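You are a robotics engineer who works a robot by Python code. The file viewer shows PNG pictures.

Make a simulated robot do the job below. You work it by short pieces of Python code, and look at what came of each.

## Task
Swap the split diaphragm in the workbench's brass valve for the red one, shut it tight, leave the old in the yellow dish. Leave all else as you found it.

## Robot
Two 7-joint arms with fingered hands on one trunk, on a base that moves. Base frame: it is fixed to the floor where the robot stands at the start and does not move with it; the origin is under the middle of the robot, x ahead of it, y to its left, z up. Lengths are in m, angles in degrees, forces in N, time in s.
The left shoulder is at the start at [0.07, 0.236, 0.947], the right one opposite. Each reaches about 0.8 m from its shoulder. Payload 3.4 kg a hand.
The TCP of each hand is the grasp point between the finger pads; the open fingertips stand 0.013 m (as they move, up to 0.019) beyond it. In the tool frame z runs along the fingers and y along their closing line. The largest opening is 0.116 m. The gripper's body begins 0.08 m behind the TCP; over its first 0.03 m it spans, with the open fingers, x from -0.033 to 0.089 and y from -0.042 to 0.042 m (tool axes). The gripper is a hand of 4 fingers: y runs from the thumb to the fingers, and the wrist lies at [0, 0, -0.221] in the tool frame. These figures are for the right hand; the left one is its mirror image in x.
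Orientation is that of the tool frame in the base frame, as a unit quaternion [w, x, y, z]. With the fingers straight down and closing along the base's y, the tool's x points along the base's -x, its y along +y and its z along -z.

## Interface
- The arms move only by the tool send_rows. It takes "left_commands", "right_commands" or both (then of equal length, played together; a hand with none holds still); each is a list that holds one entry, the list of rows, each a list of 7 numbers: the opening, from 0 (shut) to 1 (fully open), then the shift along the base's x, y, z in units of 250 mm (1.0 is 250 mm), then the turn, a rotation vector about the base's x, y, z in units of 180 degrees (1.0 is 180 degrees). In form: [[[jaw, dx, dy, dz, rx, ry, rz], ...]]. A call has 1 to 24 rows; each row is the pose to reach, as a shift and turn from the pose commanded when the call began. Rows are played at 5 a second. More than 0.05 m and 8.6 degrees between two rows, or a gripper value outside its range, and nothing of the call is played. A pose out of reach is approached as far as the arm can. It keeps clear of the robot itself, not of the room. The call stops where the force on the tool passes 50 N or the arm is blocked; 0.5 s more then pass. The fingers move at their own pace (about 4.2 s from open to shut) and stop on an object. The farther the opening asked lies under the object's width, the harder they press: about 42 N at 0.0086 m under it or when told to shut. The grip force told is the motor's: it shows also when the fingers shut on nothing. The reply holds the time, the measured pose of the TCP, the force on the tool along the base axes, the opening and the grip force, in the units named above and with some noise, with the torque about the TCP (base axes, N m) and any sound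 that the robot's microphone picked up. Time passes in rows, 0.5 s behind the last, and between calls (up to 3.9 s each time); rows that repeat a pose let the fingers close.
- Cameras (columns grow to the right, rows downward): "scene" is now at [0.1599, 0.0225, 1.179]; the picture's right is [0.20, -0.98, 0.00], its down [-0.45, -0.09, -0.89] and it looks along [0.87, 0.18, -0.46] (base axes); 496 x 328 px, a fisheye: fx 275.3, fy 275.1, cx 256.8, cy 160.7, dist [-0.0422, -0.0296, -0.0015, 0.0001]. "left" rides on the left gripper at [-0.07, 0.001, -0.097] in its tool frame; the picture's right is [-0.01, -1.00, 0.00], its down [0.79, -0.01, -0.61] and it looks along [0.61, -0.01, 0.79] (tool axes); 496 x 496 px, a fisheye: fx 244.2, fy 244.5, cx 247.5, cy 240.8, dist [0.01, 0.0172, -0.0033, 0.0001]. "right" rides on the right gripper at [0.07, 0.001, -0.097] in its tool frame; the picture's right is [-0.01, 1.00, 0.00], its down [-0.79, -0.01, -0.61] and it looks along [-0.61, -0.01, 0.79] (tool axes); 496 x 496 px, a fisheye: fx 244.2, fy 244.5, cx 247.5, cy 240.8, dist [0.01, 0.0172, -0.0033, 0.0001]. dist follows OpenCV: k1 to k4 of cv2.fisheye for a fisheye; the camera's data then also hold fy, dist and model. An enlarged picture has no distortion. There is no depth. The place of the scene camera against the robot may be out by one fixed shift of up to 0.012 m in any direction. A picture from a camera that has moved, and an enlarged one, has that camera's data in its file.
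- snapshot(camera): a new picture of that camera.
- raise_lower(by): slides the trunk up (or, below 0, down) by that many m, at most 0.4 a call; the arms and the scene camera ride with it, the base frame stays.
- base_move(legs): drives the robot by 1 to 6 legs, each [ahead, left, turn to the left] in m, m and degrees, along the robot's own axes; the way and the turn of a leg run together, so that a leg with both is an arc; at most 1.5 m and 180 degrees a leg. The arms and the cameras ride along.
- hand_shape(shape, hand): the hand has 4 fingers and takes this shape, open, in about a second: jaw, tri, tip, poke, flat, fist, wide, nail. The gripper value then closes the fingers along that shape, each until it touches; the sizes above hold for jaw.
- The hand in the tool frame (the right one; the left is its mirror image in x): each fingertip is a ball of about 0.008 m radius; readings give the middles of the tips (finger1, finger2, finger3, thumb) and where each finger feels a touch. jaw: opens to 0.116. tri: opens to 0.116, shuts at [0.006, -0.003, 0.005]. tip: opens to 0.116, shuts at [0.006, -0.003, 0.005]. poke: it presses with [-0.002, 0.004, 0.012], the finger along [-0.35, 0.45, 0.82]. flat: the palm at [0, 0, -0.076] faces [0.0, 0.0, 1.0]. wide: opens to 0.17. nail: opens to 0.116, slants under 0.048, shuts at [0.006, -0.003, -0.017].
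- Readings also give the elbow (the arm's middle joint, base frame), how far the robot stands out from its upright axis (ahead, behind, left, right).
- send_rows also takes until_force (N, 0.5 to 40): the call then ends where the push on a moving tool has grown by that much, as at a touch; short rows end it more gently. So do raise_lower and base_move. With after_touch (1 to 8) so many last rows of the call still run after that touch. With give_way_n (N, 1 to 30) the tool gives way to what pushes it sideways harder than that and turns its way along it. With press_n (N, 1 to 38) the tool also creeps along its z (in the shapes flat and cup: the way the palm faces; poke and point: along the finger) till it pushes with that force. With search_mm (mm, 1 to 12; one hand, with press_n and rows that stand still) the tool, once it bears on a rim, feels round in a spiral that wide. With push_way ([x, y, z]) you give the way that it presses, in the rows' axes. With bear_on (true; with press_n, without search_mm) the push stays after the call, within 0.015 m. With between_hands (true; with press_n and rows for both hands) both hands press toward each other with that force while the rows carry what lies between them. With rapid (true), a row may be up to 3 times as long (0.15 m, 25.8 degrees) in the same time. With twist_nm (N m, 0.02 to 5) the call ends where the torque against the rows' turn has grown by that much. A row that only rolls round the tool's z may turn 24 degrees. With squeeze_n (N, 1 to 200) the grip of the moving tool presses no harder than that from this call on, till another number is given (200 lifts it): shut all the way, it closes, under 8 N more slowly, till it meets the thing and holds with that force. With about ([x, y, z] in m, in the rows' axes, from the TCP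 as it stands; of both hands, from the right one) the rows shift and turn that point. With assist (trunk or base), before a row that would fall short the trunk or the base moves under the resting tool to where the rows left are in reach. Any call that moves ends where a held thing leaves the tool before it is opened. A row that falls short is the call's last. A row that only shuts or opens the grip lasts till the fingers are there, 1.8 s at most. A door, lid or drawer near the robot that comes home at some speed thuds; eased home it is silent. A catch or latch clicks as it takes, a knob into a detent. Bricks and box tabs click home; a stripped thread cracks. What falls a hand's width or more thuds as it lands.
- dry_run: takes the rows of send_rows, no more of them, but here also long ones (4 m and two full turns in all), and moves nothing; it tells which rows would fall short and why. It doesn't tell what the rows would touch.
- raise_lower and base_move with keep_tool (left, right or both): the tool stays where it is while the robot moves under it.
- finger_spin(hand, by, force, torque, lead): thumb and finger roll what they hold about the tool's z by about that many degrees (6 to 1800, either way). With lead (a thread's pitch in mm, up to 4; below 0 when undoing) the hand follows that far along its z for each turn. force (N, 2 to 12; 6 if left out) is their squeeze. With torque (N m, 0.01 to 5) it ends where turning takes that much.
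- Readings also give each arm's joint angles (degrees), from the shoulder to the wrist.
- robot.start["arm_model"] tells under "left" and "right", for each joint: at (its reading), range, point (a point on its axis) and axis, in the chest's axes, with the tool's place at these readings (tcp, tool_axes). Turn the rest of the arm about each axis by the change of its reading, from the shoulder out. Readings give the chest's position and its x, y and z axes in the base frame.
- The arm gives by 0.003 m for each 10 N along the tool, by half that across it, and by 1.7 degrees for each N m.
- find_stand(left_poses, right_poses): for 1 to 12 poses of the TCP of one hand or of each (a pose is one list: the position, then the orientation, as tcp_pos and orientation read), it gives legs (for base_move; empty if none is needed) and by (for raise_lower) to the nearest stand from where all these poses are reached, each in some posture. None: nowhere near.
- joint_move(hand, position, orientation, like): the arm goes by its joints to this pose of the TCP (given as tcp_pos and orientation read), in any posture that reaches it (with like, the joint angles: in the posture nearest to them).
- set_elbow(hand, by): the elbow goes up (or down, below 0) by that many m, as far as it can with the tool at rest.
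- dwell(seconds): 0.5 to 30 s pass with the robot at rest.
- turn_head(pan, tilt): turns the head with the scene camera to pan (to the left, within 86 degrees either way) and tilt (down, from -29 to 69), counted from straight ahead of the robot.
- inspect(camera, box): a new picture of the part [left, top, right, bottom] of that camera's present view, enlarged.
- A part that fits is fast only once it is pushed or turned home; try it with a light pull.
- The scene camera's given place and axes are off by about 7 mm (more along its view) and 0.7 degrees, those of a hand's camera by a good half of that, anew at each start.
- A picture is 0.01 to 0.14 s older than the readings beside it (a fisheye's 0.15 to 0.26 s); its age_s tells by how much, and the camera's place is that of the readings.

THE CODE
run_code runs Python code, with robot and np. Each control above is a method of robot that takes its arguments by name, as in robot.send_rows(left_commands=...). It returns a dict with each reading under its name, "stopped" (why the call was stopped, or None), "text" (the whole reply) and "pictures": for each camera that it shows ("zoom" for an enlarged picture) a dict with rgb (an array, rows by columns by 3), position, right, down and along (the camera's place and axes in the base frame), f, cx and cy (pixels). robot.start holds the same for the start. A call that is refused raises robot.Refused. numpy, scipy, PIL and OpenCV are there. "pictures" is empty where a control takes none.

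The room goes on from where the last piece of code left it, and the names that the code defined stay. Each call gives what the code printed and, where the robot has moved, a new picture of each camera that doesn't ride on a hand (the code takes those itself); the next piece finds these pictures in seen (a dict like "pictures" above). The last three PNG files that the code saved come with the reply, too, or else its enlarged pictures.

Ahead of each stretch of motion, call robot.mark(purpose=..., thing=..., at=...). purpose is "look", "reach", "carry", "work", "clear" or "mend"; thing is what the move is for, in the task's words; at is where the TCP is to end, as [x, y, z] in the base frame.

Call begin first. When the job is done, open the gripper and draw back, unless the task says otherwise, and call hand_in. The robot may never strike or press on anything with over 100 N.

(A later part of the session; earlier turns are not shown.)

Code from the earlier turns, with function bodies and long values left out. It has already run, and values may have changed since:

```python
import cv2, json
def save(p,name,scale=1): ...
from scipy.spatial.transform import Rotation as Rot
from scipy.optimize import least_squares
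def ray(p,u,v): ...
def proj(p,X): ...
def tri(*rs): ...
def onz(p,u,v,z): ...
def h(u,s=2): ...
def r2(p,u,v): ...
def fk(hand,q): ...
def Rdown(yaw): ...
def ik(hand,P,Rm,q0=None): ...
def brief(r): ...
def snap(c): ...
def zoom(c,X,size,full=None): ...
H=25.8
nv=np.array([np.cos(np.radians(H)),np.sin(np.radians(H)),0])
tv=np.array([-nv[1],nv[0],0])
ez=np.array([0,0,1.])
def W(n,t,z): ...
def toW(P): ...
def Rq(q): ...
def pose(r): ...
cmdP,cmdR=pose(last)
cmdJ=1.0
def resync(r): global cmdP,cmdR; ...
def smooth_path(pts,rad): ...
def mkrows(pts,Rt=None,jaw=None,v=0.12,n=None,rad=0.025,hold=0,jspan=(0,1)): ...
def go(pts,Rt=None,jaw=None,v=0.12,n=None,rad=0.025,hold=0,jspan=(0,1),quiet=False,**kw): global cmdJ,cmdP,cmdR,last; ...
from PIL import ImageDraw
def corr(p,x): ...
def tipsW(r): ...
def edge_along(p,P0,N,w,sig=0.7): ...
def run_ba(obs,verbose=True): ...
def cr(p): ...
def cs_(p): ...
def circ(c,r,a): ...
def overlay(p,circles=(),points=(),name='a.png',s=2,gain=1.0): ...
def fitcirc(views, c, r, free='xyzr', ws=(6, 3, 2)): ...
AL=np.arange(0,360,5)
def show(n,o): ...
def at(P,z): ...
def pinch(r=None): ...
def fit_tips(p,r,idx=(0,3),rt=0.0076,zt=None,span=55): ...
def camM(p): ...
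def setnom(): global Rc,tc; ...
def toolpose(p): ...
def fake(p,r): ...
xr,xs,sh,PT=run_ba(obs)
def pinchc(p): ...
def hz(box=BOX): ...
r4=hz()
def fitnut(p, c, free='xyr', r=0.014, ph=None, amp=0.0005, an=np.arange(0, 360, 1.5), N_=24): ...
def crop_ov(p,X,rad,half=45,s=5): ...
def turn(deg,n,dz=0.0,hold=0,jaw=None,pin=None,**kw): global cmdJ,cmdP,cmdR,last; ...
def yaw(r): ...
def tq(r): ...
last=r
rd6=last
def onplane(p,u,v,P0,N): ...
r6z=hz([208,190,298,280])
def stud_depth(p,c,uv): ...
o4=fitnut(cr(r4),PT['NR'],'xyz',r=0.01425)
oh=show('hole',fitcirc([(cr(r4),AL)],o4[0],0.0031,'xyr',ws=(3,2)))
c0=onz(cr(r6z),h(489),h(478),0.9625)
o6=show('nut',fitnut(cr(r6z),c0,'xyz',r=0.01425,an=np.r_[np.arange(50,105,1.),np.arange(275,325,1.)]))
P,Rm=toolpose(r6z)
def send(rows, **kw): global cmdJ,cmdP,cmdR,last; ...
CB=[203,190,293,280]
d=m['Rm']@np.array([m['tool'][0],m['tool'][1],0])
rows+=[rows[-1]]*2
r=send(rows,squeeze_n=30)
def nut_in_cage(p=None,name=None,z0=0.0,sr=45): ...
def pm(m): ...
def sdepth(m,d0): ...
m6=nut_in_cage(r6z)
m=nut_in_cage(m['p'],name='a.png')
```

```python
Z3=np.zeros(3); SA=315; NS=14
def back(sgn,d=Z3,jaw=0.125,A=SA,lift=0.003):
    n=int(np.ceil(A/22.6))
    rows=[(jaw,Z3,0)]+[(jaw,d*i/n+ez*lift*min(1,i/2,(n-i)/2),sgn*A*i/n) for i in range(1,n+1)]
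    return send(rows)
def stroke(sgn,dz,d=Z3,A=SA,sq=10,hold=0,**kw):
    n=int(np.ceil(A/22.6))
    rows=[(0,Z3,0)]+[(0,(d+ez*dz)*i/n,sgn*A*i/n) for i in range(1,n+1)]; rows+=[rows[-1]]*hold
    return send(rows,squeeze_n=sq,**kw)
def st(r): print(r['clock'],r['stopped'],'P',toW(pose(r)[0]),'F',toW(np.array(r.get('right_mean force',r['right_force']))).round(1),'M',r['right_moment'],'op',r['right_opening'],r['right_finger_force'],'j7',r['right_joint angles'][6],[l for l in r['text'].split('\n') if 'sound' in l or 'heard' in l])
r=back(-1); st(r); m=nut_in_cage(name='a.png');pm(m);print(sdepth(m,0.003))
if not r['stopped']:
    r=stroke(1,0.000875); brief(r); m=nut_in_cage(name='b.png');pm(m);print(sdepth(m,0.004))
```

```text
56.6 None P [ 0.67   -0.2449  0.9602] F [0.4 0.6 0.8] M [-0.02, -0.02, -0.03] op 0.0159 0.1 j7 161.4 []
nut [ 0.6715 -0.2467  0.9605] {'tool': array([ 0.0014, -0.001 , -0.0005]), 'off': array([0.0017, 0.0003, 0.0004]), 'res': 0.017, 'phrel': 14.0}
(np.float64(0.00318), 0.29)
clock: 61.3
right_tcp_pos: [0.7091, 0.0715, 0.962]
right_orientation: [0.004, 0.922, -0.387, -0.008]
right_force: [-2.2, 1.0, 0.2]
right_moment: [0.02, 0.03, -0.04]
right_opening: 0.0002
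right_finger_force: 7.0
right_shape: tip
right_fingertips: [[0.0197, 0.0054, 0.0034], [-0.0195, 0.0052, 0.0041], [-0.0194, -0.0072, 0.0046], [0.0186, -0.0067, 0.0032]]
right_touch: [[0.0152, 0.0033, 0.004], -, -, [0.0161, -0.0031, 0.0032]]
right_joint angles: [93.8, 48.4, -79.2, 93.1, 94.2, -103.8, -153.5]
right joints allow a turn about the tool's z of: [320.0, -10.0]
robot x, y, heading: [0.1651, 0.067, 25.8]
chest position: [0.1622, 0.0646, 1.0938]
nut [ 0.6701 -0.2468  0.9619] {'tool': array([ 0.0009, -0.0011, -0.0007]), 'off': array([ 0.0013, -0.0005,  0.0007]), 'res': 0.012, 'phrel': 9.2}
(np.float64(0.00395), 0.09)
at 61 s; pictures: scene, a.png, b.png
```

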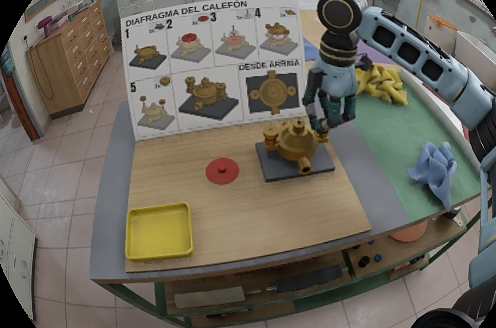

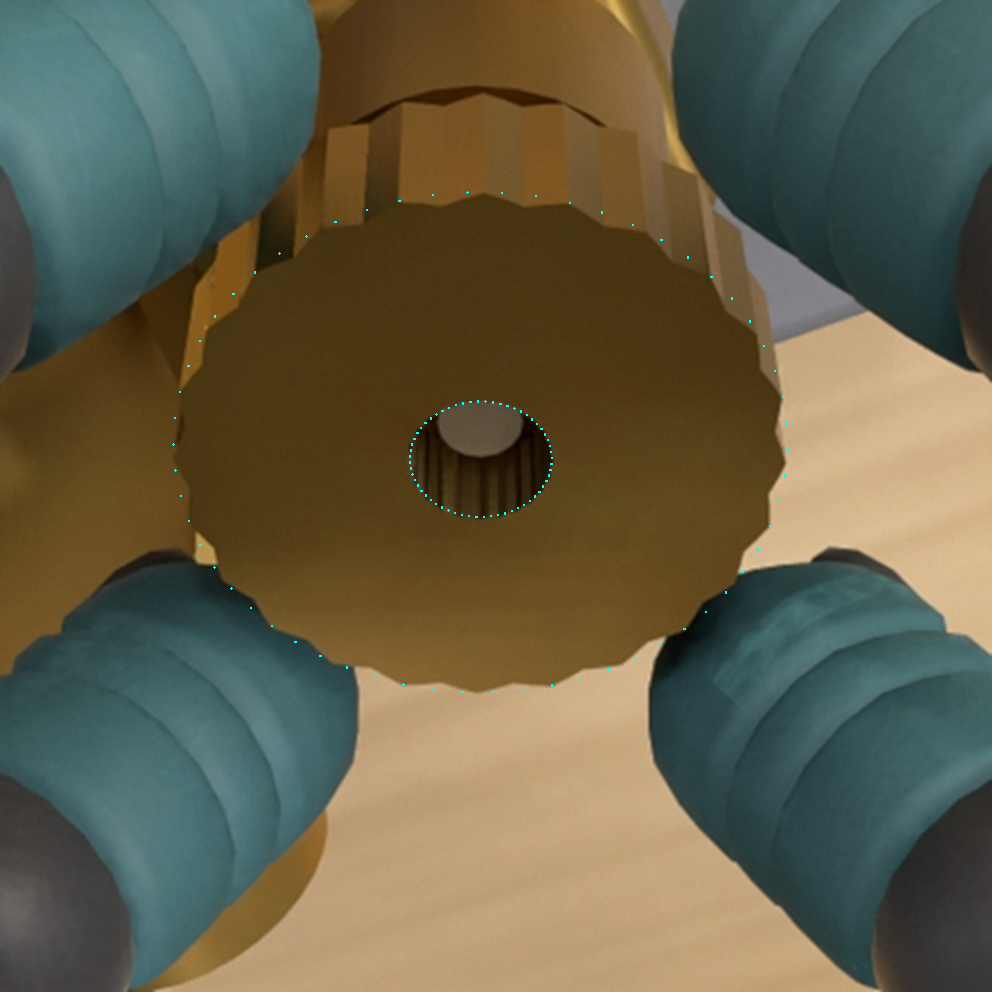

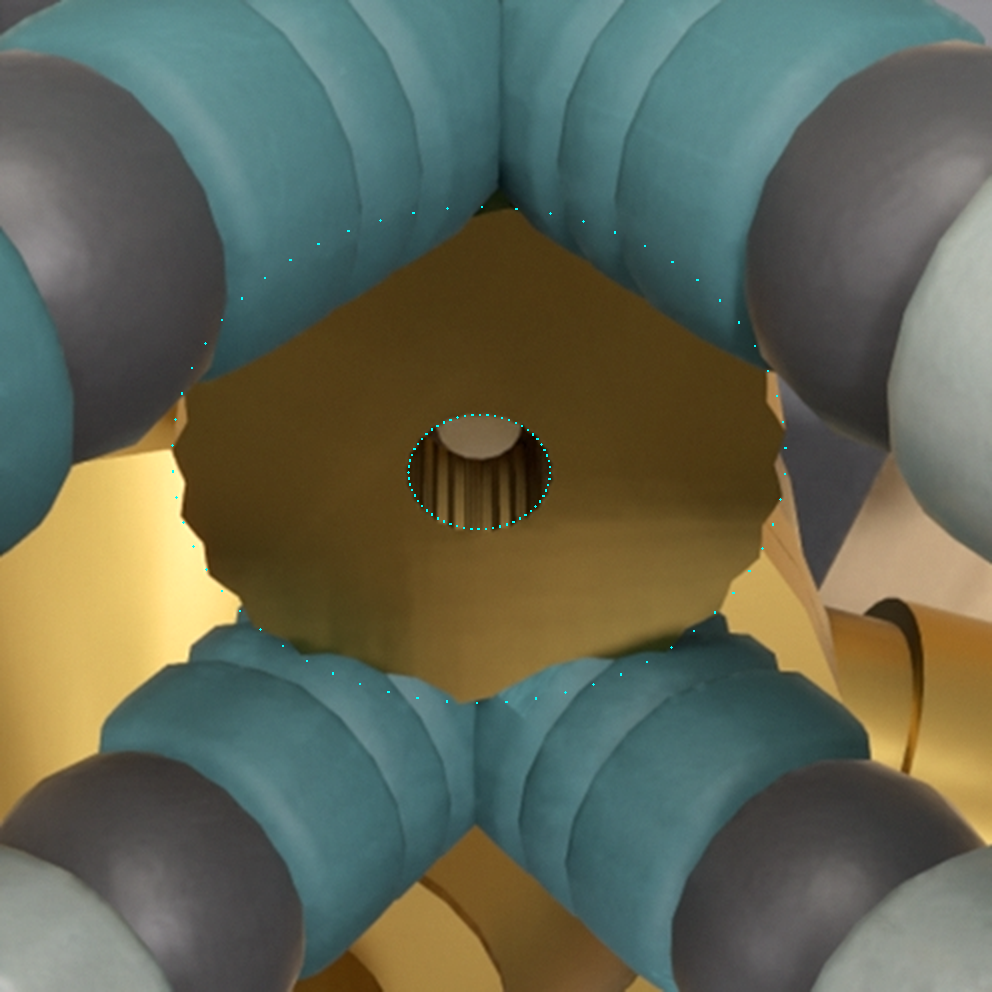

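```python
depth=0.00395
def undo_loop(nmax,m,stop_depth=0.0125):
    global depth
    for k in range(nmax):
        off=m['off']; d=W(np.clip(off[0]*0.7,-.001,.001),np.clip(off[1]*0.5,-.001,.001),0)
        r=back(-1,d)
        m1=nut_in_cage(); 
        print('open ',m1['off'],m1['res'],m1['phrel'],sdepth(m1,depth) if depth<0.0065 else '')
        if r['stopped'] or m1['res']>0.05 or np.abs(m1['off'][:2]).max()>0.003 or m1['off'][2]<-0.001: print('break',r['stopped']); return m1
        r=stroke(1,0.00086); depth+=0.00086; m=nut_in_cage(); st(r)
        print('  shut',m['off'],m['res'],m['phrel'],'depth~',round(depth,5))
        if r['stopped'] or m['res']>0.05 or depth>stop_depth: break
    return m
m=undo_loop(5,m)
nut_in_cage(m['p'],name='a.png'); s7=zoom('scene',PT['NR'],60); save(s7,'b.png',2)
```

```text
open  [0.0012 0.0006 0.0003] 0.031 8.9 (np.float64(0.004), 0.1)
70.3 None P [ 0.6703 -0.2466  0.9618] F [-0.2  3.  -0.6] M [0.0, 0.03, 0.0] op 0.0 10.2 j7 -153.7 []
  shut [0.0012 0.     0.0005] 0.019 12.9 depth~ 0.00481
open  [0.0007 0.0005 0.0003] 0.028 11.1 (np.float64(0.00487), 0.09)
79.1 None P [ 0.6716 -0.245   0.9628] F [-3.1  1.9  0.1] M [-0.02, 0.05, -0.01] op 0.0 10.5 j7 -154.0 []
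  shut [ 0.001  -0.0008  0.0007] 0.019 14.2 depth~ 0.00567
open  [-0.0003  0.0011  0.    ] 0.024 14.3 (np.float64(0.00576), 0.09)
88.6 None P [ 0.6716 -0.2453  0.9658] F [-3.5  3.1 -0.2] M [0.01, 0.0, 0.0] op 0.0 9.8 j7 -154.2 []
  shut [ 0.0014 -0.001   0.0008] 0.049 2.4 depth~ 0.00653
open  [-0.0006  0.0018 -0.0005] 0.019 6.5 
98.0 None P [ 0.6715 -0.2463  0.967 ] F [-1.4  2.7 -0.1] M [0.04, 0.04, 0.01] op 0.0 10.1 j7 -154.4 []
  shut [ 0.0006  0.0009 -0.0017] 0.111 3.5 depth~ 0.00739
at 98 s; pictures: scene, a.png, b.png
```

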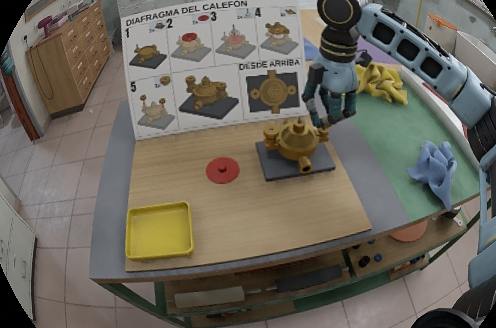

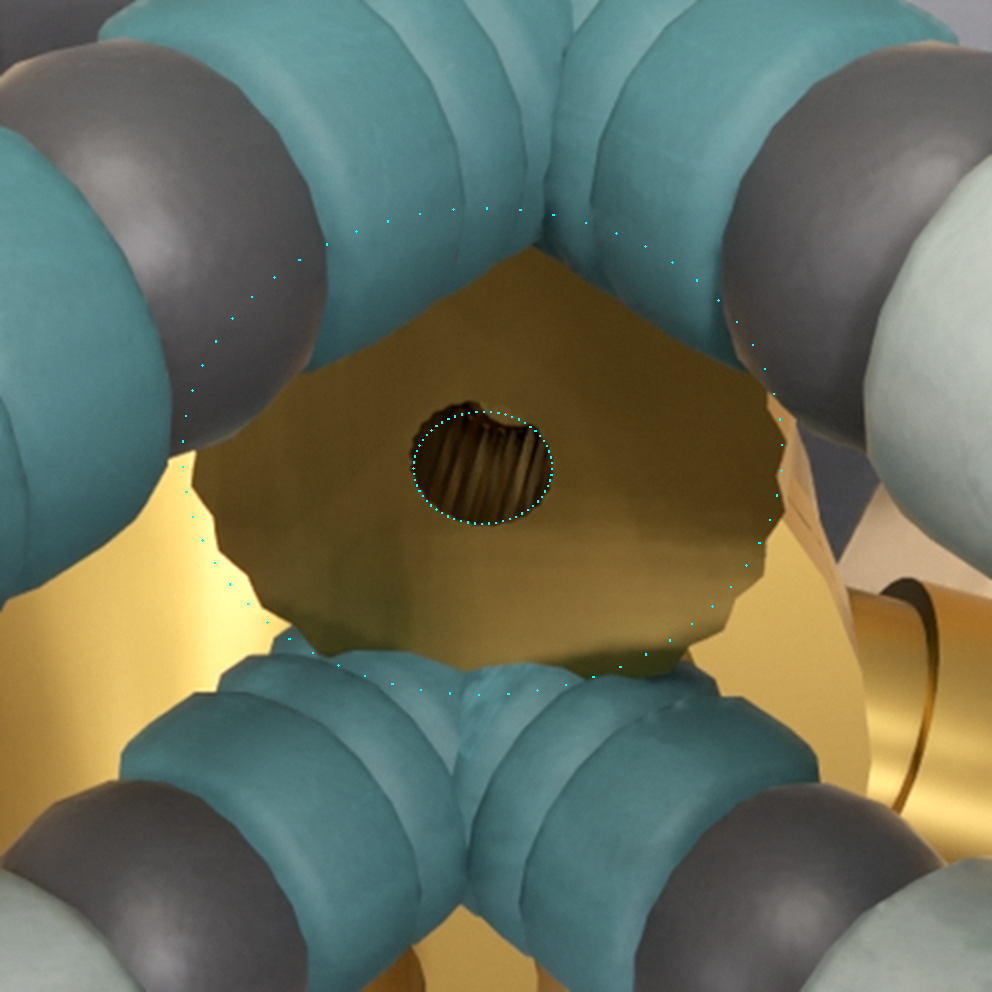

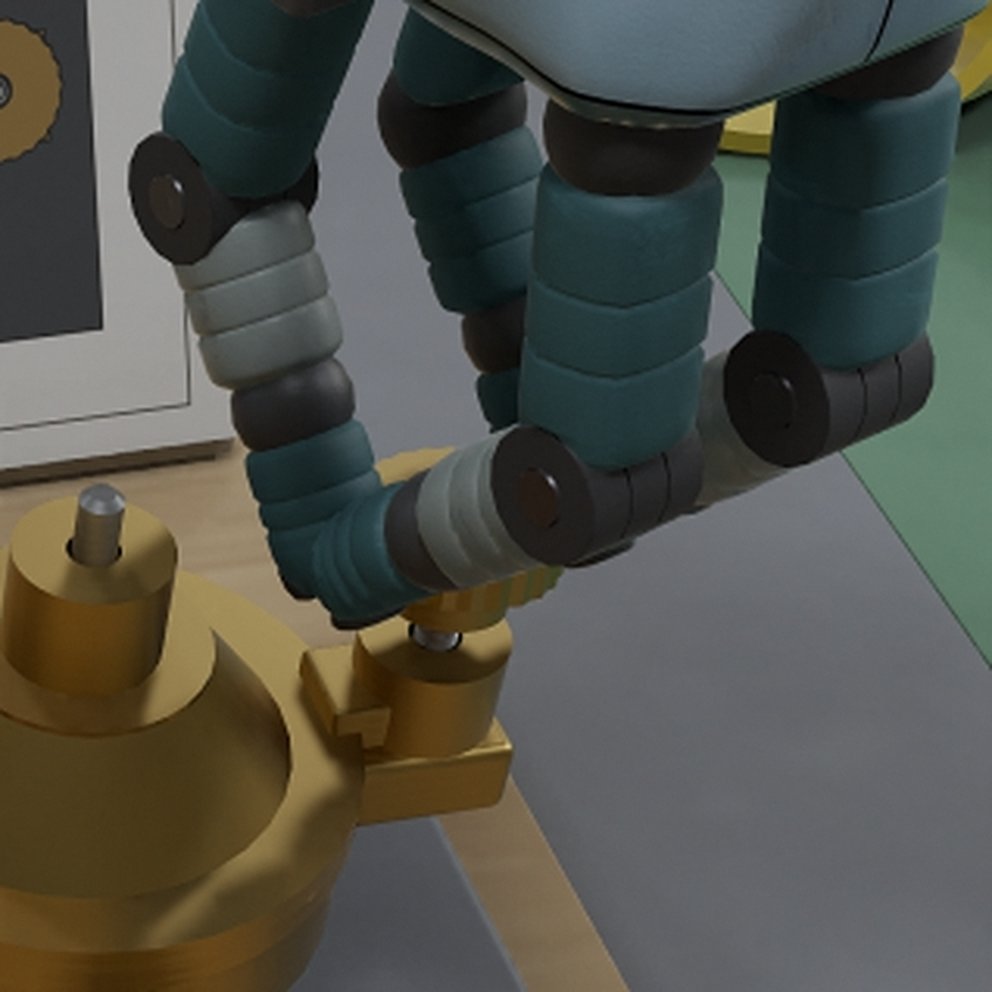

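```python
NRP=W(0.545,-0.245,0.8725)
robot.mark(purpose='carry',thing='right knurled nut of the brass valve',at=list(NRP+0.016*ez))
P0=cmdP.copy()
r=go([P0+W(-0.0004,0.0008,0.002),P0+W(-0.0004,0.0008,0.022)],n=8,rad=0.002,until_force=6)
p=hz(CB); save(p,'a.png',2); s8=zoom('scene',PT['NR'],60); save(s8,'b.png',2)
```

```text
clock: 99.9
right_tcp_pos: [0.7129, 0.071, 0.9867]
right_orientation: [0.004, 0.923, -0.385, -0.009]
right_force: [-0.4, 1.1, -1.7]
right_moment: [0.02, -0.01, 0.02]
right_opening: 0.0
right_finger_force: 7.2
right_shape: tip
right_fingertips: [[0.0187, 0.0053, 0.0036], [-0.0186, 0.001, 0.0015], [-0.0192, -0.0043, 0.0019], [0.0202, -0.0016, 0.0027]]
right_touch: [-, [-0.0131, -0.0001, 0.0028], [-0.0128, -0.0027, 0.0028], -]
right_joint angles: [95.6, 46.6, -76.9, 90.1, 94.9, -107.5, -154.3]
right joints allow a turn about the tool's z of: [330.0, -10.0]
robot x, y, heading: [0.1652, 0.067, 25.8]
chest position: [0.1629, 0.0655, 1.0921]
W: [ 0.6727 -0.2464  0.9867] cmd [ 0.6729 -0.2451  0.9878]
at 100 s; pictures: scene, a.png, b.png
```

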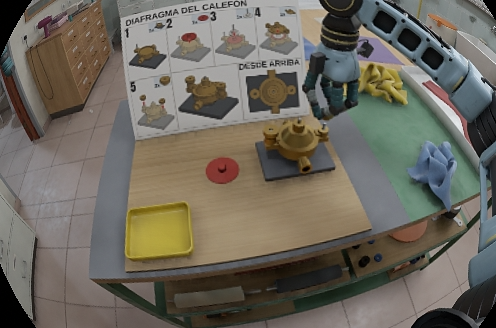

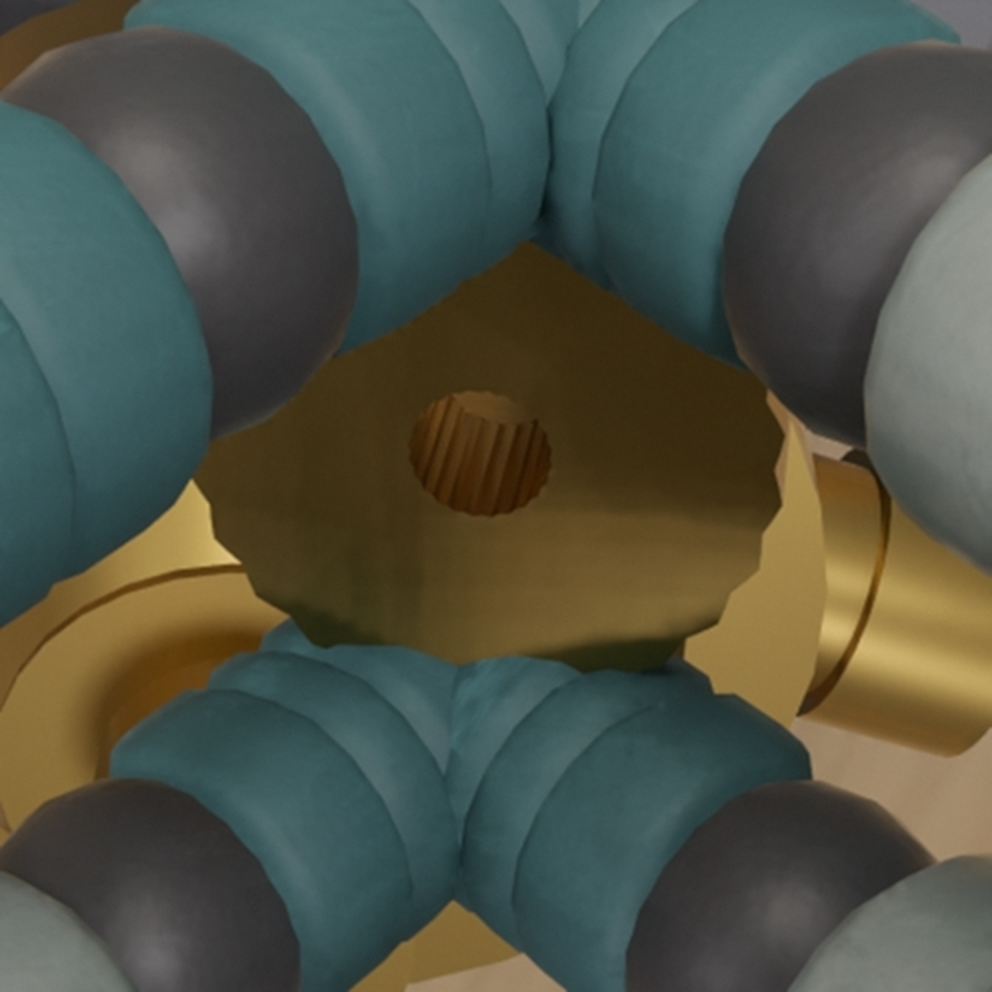

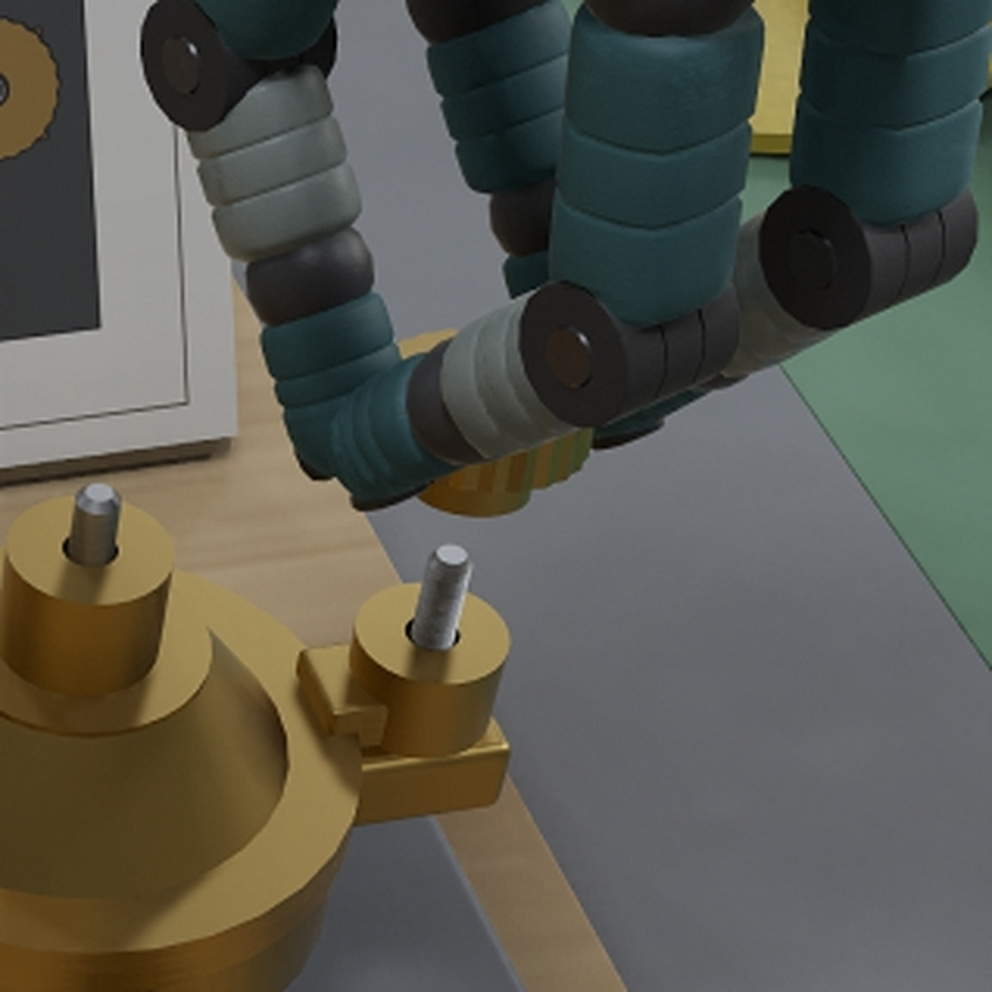

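```python
def Ry(a): return Rdown(H-90+a)
resync(last)
r=go([W(0.60,-0.247,0.992),at(NRP,0.94),at(NRP,0.898)],Rt=Ry(110),rad=0.05)
r=go([at(NRP,0.884)],n=7,until_force=2)
p=hz(CB); save(p,'a.png',2); s9=zoom('scene',NRP+0.015*ez,70); save(s9,'b.png',2)
```

```text
clock: 103.8
right_tcp_pos: [0.597, 0.0171, 0.8976]
right_orientation: [-0.002, -0.389, 0.921, -0.001]
right_force: [0.1, 0.0, -1.4]
right_moment: [0.0, -0.01, -0.04]
right_opening: 0.0
right_finger_force: 7.0
right_shape: tip
right_fingertips: [[0.0192, 0.0071, 0.0058], [-0.0186, 0.001, 0.0015], [-0.0199, -0.0055, 0.0031], [0.02, -0.0015, 0.0033]]
right_touch: [[0.0135, 0.0043, 0.0056], [-0.0127, 0.0007, 0.0019], [-0.0131, -0.0029, 0.003], [0.0142, -0.0022, 0.0025]]
right_joint angles: [85.8, 67.9, -79.9, 128.5, 92.6, -96.0, -49.7]
right joints allow a turn about the tool's z of: [220.0, -120.0]
robot x, y, heading: [0.1652, 0.067, 25.8]
chest position: [0.162, 0.0652, 1.0925]
W: [ 0.5449 -0.2444  0.8976] cmd [ 0.545 -0.245  0.898]
clock: 105.8
right_tcp_pos: [0.5959, 0.0173, 0.8864]
right_orientation: [-0.002, -0.39, 0.921, -0.001]
right_force: [0.8, -0.8, 0.3]
right_moment: [-0.02, 0.0, -0.01]
right_opening: 0.0
right_finger_force: 7.0
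right_shape: tip
right_fingertips: [[0.0192, 0.0071, 0.0058], [-0.0186, 0.001, 0.0015], [-0.0199, -0.0055, 0.0031], [0.02, -0.0015, 0.0033]]
right_touch: [-, [-0.0132, 0.0002, 0.0019], [-0.0137, -0.003, 0.0032], -]
right_joint angles: [84.3, 68.1, -80.7, 128.8, 90.9, -94.7, -49.8]
right joints allow a turn about the tool's z of: [220.0, -120.0]
robot x, y, heading: [0.1652, 0.067, 25.8]
chest position: [0.162, 0.0652, 1.0925]
stopped in row 7 (right hand): the force on the tool changed by as much as was asked; the commanded pose now lies on the row's line, as far along as the tool got
W: [ 0.544  -0.2438  0.8864] cmd [ 0.544  -0.2438  0.8864]
at 106 s; pictures: scene, a.png, b.png
```

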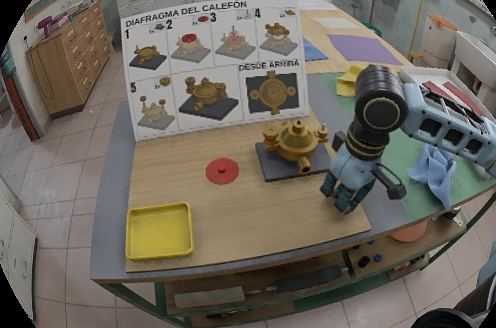

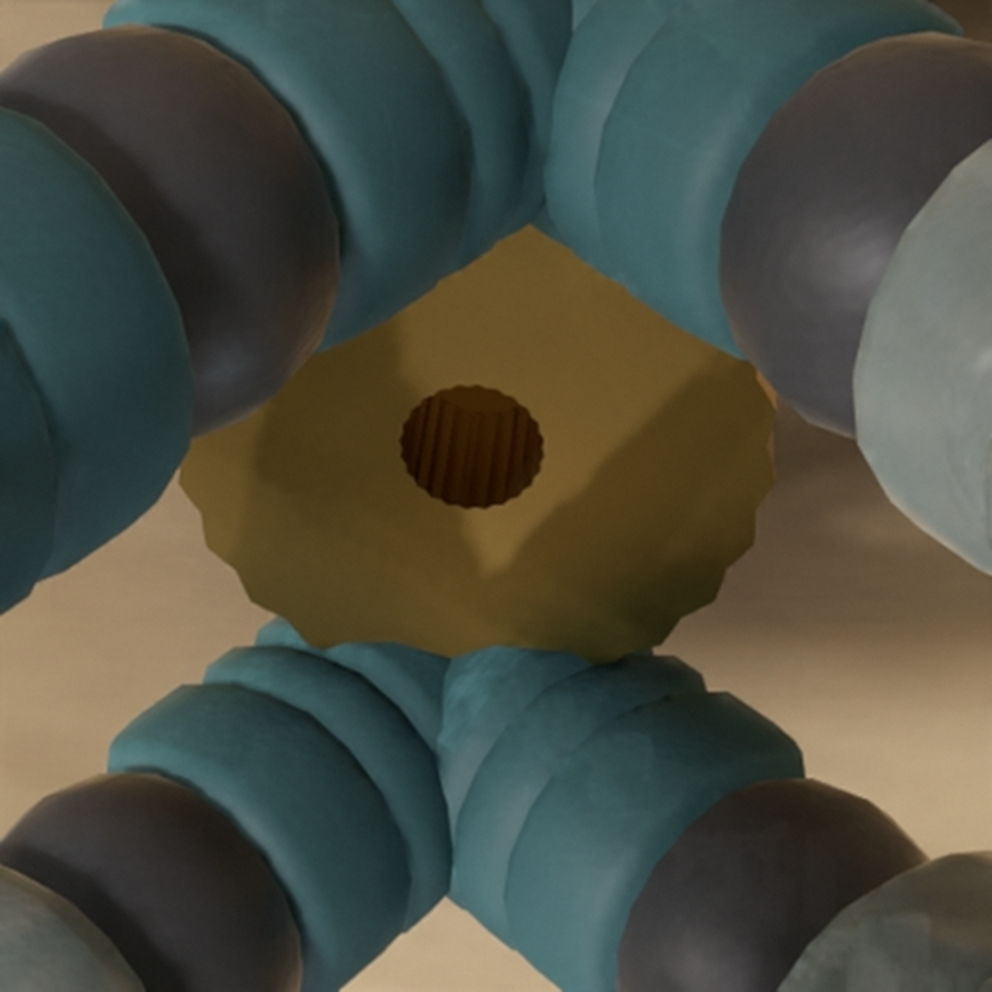

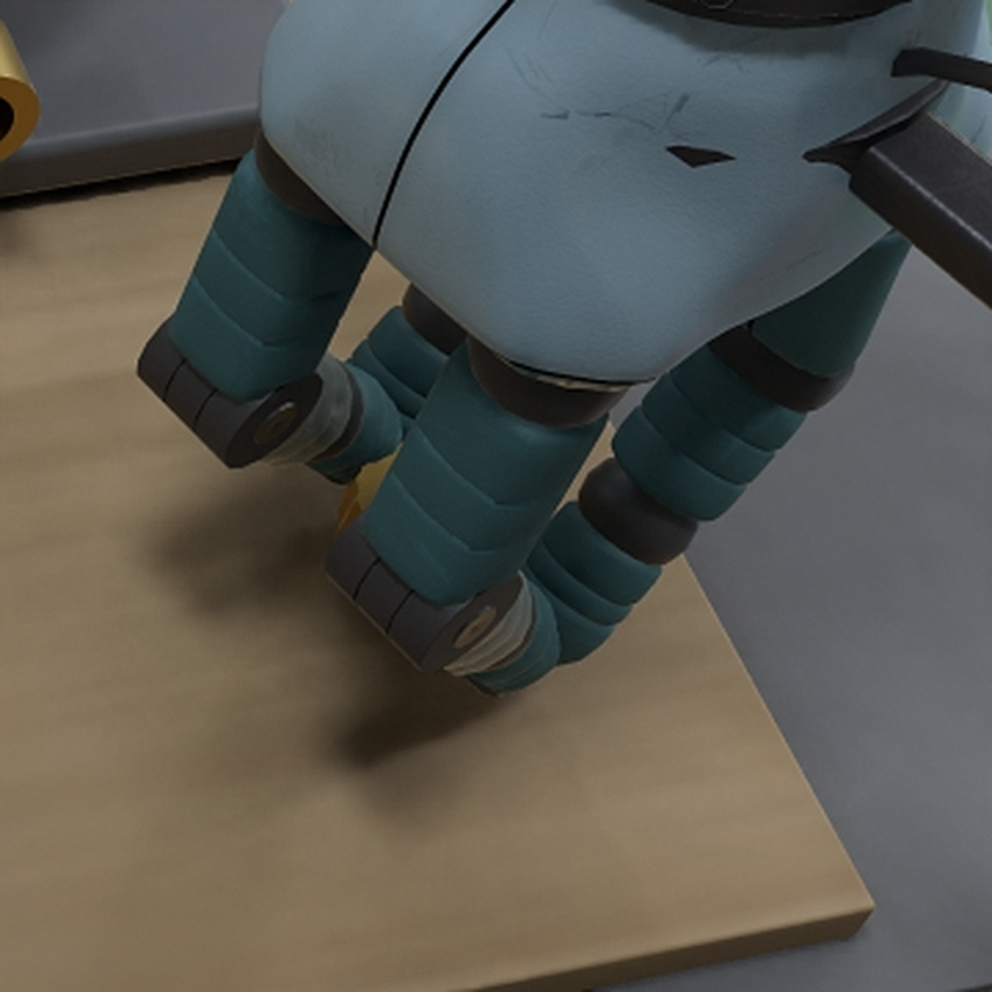

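```python
robot.mark(purpose='clear',thing='right knurled nut of the brass valve',at=list(cmdP+0.03*ez))
r=send([(0.15,Z3,0)]); st(r)
mR=nut_in_cage(name='a.png'); pm(mR)
robot.mark(purpose='reach',thing='left knurled nut of the brass valve',at=list(at(PT['NL'],0.962)))
r=go([at(cmdP,0.985),at(PT['NL'],1.015),at(PT['NL'],0.980)],Rt=Ry(-20),rad=0.05,n=24)
p=hz([190,140,310,260]); o=show('nutL',fitnut(cr(p),PT['NL'],'xyz',r=0.01425)); P,Rm=toolpose(p); print('off',toW(o[0]-P))
overlay(cr(p),[(o[0],0.01425)],name='b.png')
```

```text
107.4 None P [ 0.5439 -0.2435  0.8869] F [ 0.  -0.3  0.1] M [0.03, -0.02, 0.01] op 0.019 0.0 j7 -49.8 []
nut [ 0.5467 -0.2463  0.8913] {'tool': array([-0.0034, -0.0021, -0.0025]), 'off': array([ 0.004 , -0.0008,  0.0025]), 'res': 0.076, 'phrel': 8.4}
clock: 113.2
right_tcp_pos: [0.6667, 0.1662, 0.9814]
right_orientation: [-0.003, 0.67, 0.743, 0.0]
right_force: [-0.9, 0.9, -1.1]
right_moment: [0.01, -0.01, -0.01]
right_opening: 0.0172
right_finger_force: 0.0
right_shape: tip
right_fingertips: [[0.0188, 0.0176, 0.0041], [-0.019, 0.0168, 0.0049], [-0.0184, -0.017, 0.0052], [0.0177, -0.0175, 0.0058]]
right_touch: [[0.0133, 0.0153, 0.0044], [-0.0121, 0.0159, 0.0044], -, -]
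right_joint angles: [102.2, 32.7, -86.9, 87.8, 100.2, -99.8, 75.9]
right joints allow a turn about the tool's z of: [100.0, -240.0]
robot x, y, heading: [0.1652, 0.067, 25.8]
chest position: [0.1625, 0.0663, 1.0911]
W: [ 0.6726 -0.1405  0.9814] cmd [ 0.6723 -0.1399  0.98  ]
nutL [ 0.6733 -0.1412  0.9602] r 0.01425 res 0.03 13.24
off [ 0.0008 -0.0003 -0.0213]
at 113 s; pictures: scene, a.png, b.png
```

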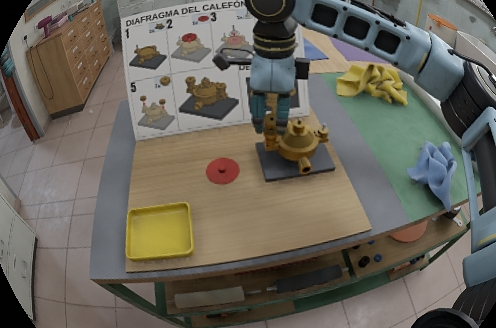

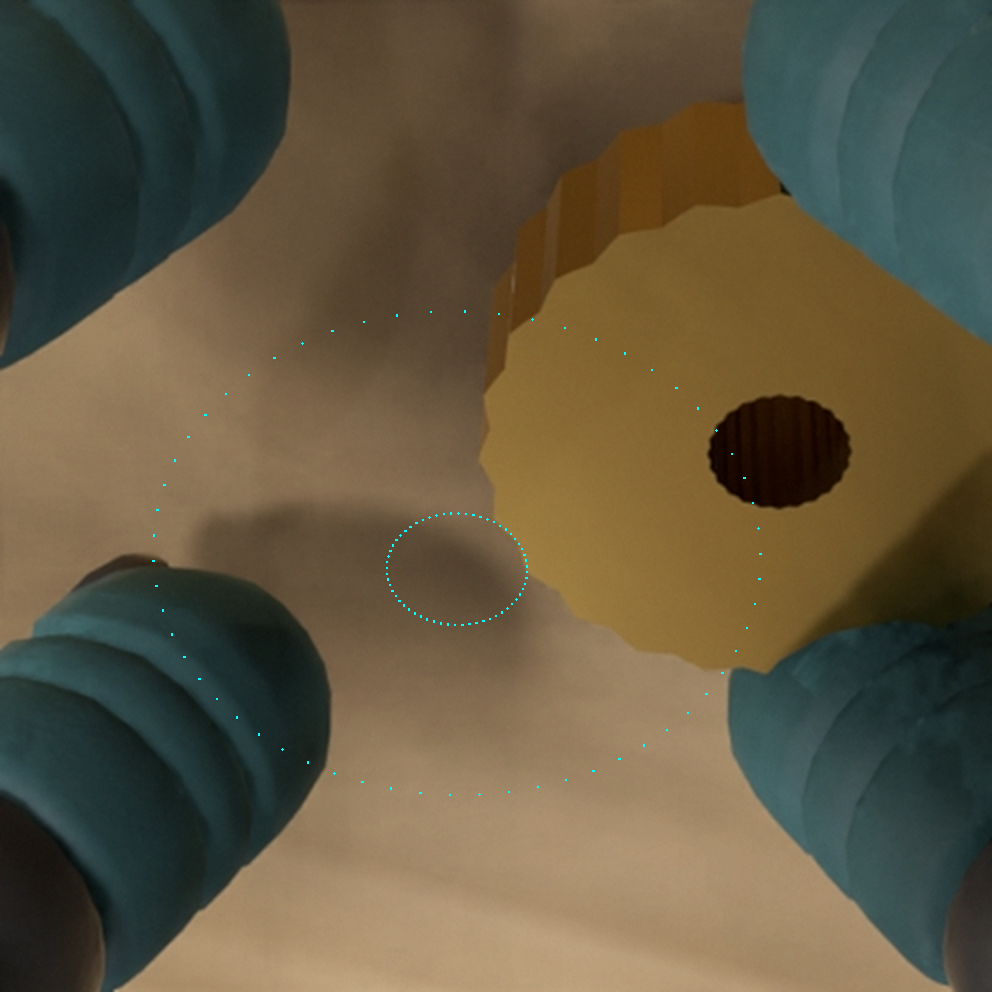

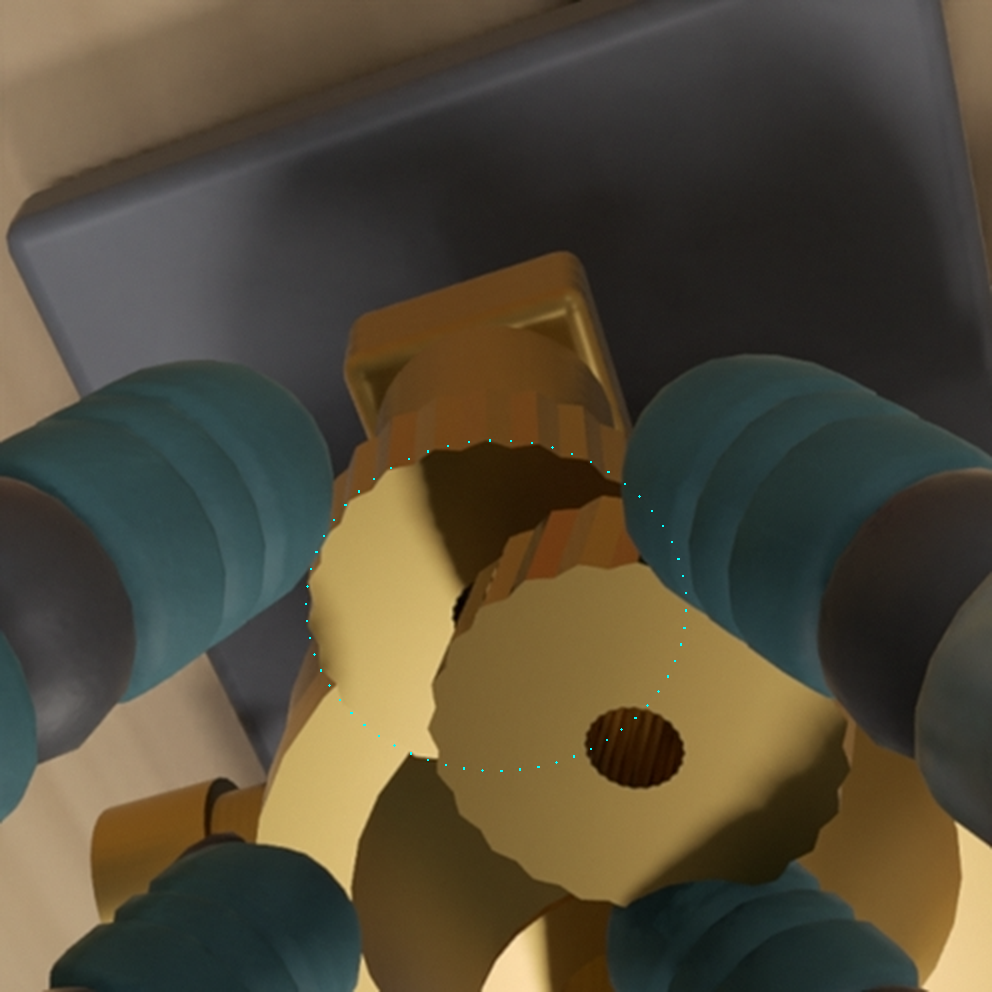

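```python
STR=at(PT['NR'],0.960)
robot.mark(purpose='mend',thing='right knurled nut of the brass valve',at=list(at(STR,0.967)))
r=send([(0,Z3,0)],squeeze_n=7); brief(r)
p=hz(CB); save(p,'a.png',2); s10=zoom('scene',at(PT['NL'],0.975),56); save(s10,'b.png',2)
```

```text
clock: 114.6
right_tcp_pos: [0.6671, 0.166, 0.9809]
right_orientation: [-0.003, 0.67, 0.743, 0.0]
right_force: [0.5, -0.4, -0.3]
right_mean force: [-0.22, 0.06, -0.06]
right_moment: [0.02, 0.02, 0.02]
right_opening: 0.0
right_finger_force: 6.9
right_shape: tip
right_fingertips: [[0.0193, 0.0079, 0.0053], [-0.0188, 0.0049, 0.0042], [-0.0186, -0.0062, 0.005], [0.0192, -0.0043, 0.0051]]
right_touch: [[0.0158, 0.0043, 0.0052], [-0.0148, 0.0024, 0.0037], -, -]
right_joint angles: [102.1, 32.8, -86.9, 87.8, 100.1, -99.7, 75.9]
right joints allow a turn about the tool's z of: [100.0, -240.0]
robot x, y, heading: [0.1652, 0.067, 25.8]
chest position: [0.1625, 0.0663, 1.0911]
at 115 s; pictures: scene, a.png, b.png
```

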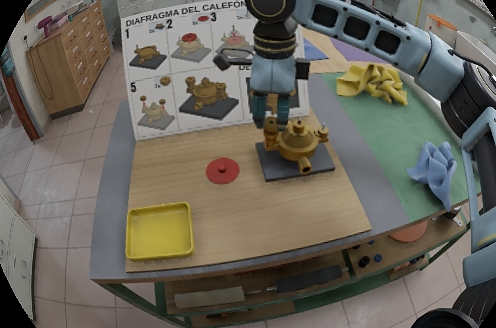

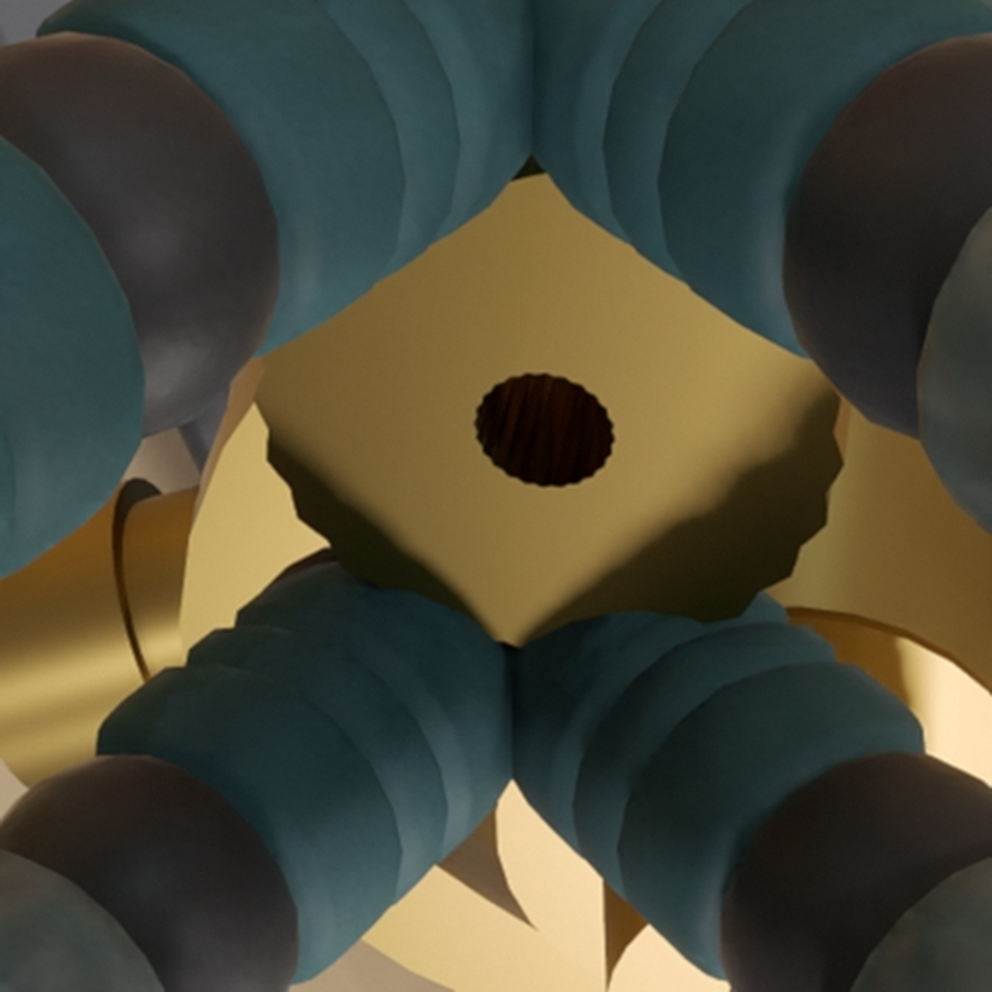

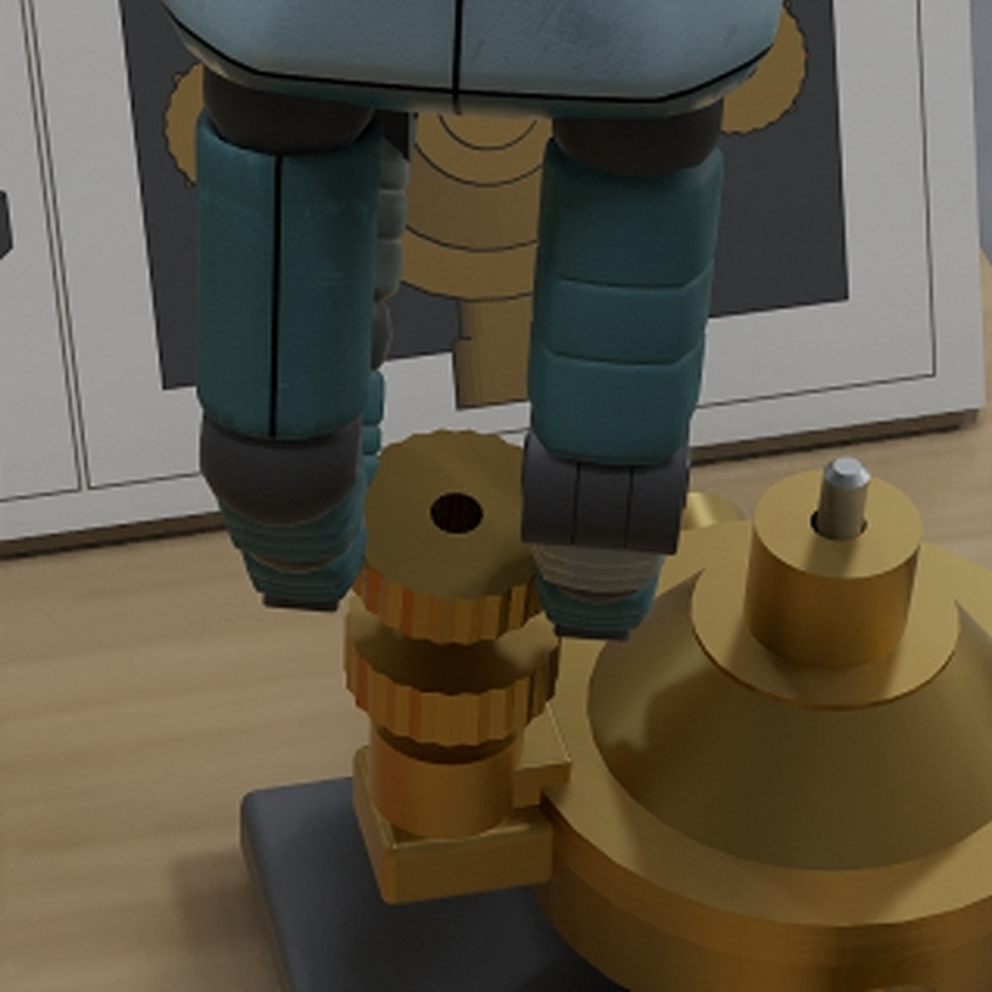

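```python
def circ3(x,dz,r,a):
    Rn=Rot.from_rotvec(x[3]*nv+x[4]*tv).as_matrix(); a=np.radians(np.array(a,float))
    return x[:3]+(r*(np.cos(a)[:,None]*nv+np.sin(a)[:,None]*tv)+dz*ez)@Rn.T
def fit3(items,x,free=(0,1,2,3,4),ws=(8,4,2.5),prior=None):
    # items: (picture, dz, r, angles)
    x=np.array(x,float);idx=list(free)
    for w in ws:
        data=[]
        for p,dz,r_,an in items:
            an=np.array(an,float);uv=proj(p,circ3(x,dz,r_,an));T=proj(p,circ3(x,dz,r_,an+1))-uv
            N=np.c_[T[:,1],-T[:,0]];N/=np.linalg.norm(N,axis=1)[:,None];ok=(uv>w).all(1)&(uv<495-w).all(1)
            if ok.sum()==0: continue
            pts,s_=edge_along(p,uv[ok],N[ok],w);g=s_>1.5
            if g.sum(): data.append((p,dz,r_,an[ok][g],pts[g],N[ok][g]))
        def f(y):
            xx=x.copy();xx[idx]=y
            return np.concatenate([((proj(p,circ3(xx,dz,r_,an))-pts)*N).sum(1) for p,dz,r_,an,pts,N in data])
        s=least_squares(f,x[idx],loss='cauchy',f_scale=0.8,x_scale=np.array([.001,.001,.001,.05,.05])[idx]);x[idx]=s.x
    return x,round(float(np.median(abs(s.fun))),2)
def ov3(p,x,cl,name,pts=(),gain=1.4,flat=()):
    im=overlay(p,flat,pts,name=None,gain=gain);dr=ImageDraw.Draw(im)
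    for dz,r_ in cl:
        for u,v in (proj(p,circ3(x,dz,r_,np.arange(0,360,6)))+.5)*2-.5: dr.ellipse([u-.8,v-.8,u+.8,v+.8],fill='magenta')
    im.save(name)
def px(x): return (toW(x[:3]),np.degrees(x[3:]).round(1))
pn=p;q=cr(pn);P,Rm=toolpose(pn)
x0=np.r_[onz(q,h(545),h(430),P[2]-0.003),0.2,-0.07]
x,e=fit3([(q,0,0.0033,np.arange(0,360,3)),(q,0,0.014,np.r_[np.arange(-55,-15,1.),np.arange(160,185,1.)])],x0,ws=(10,5,3))
print(px(x),e,'tool',Rm.T@(x[:3]-P)); 
print('tri',toW(tri(r2(q,545,430),r2(cs_(s10),456,513))[0]))
xs_,e=fit3([(cs_(s10),0,0.0033,AL),(cs_(s10),0,0.014,np.r_[np.arange(-60,20,2.),np.arange(120,210,2.)])],np.r_[tri(r2(q,545,430),r2(cs_(s10),456,513))[0],x[3:]],free=(0,1,3,4));print(px(xs_),e)
ov3(q,x,[(0,.0033),(0,.01425)],'a.png');ov3(cs_(s10),xs_,[(0,.0033),(0,.01425),(-.01,.01425)],'b.png',flat=[(PT['NL'],.01425)])
```

```text
(array([ 0.6749, -0.141 ,  0.9783]), array([-1.5, -9.8])) 0.31 tool [0.0008 0.002  0.0028]
tri [ 0.6751 -0.1408  0.9787]
(array([ 0.6751, -0.1408,  0.9787]), array([ -1.1, -10.4])) 0.23
at 115 s; pictures: a.png, b.png
```

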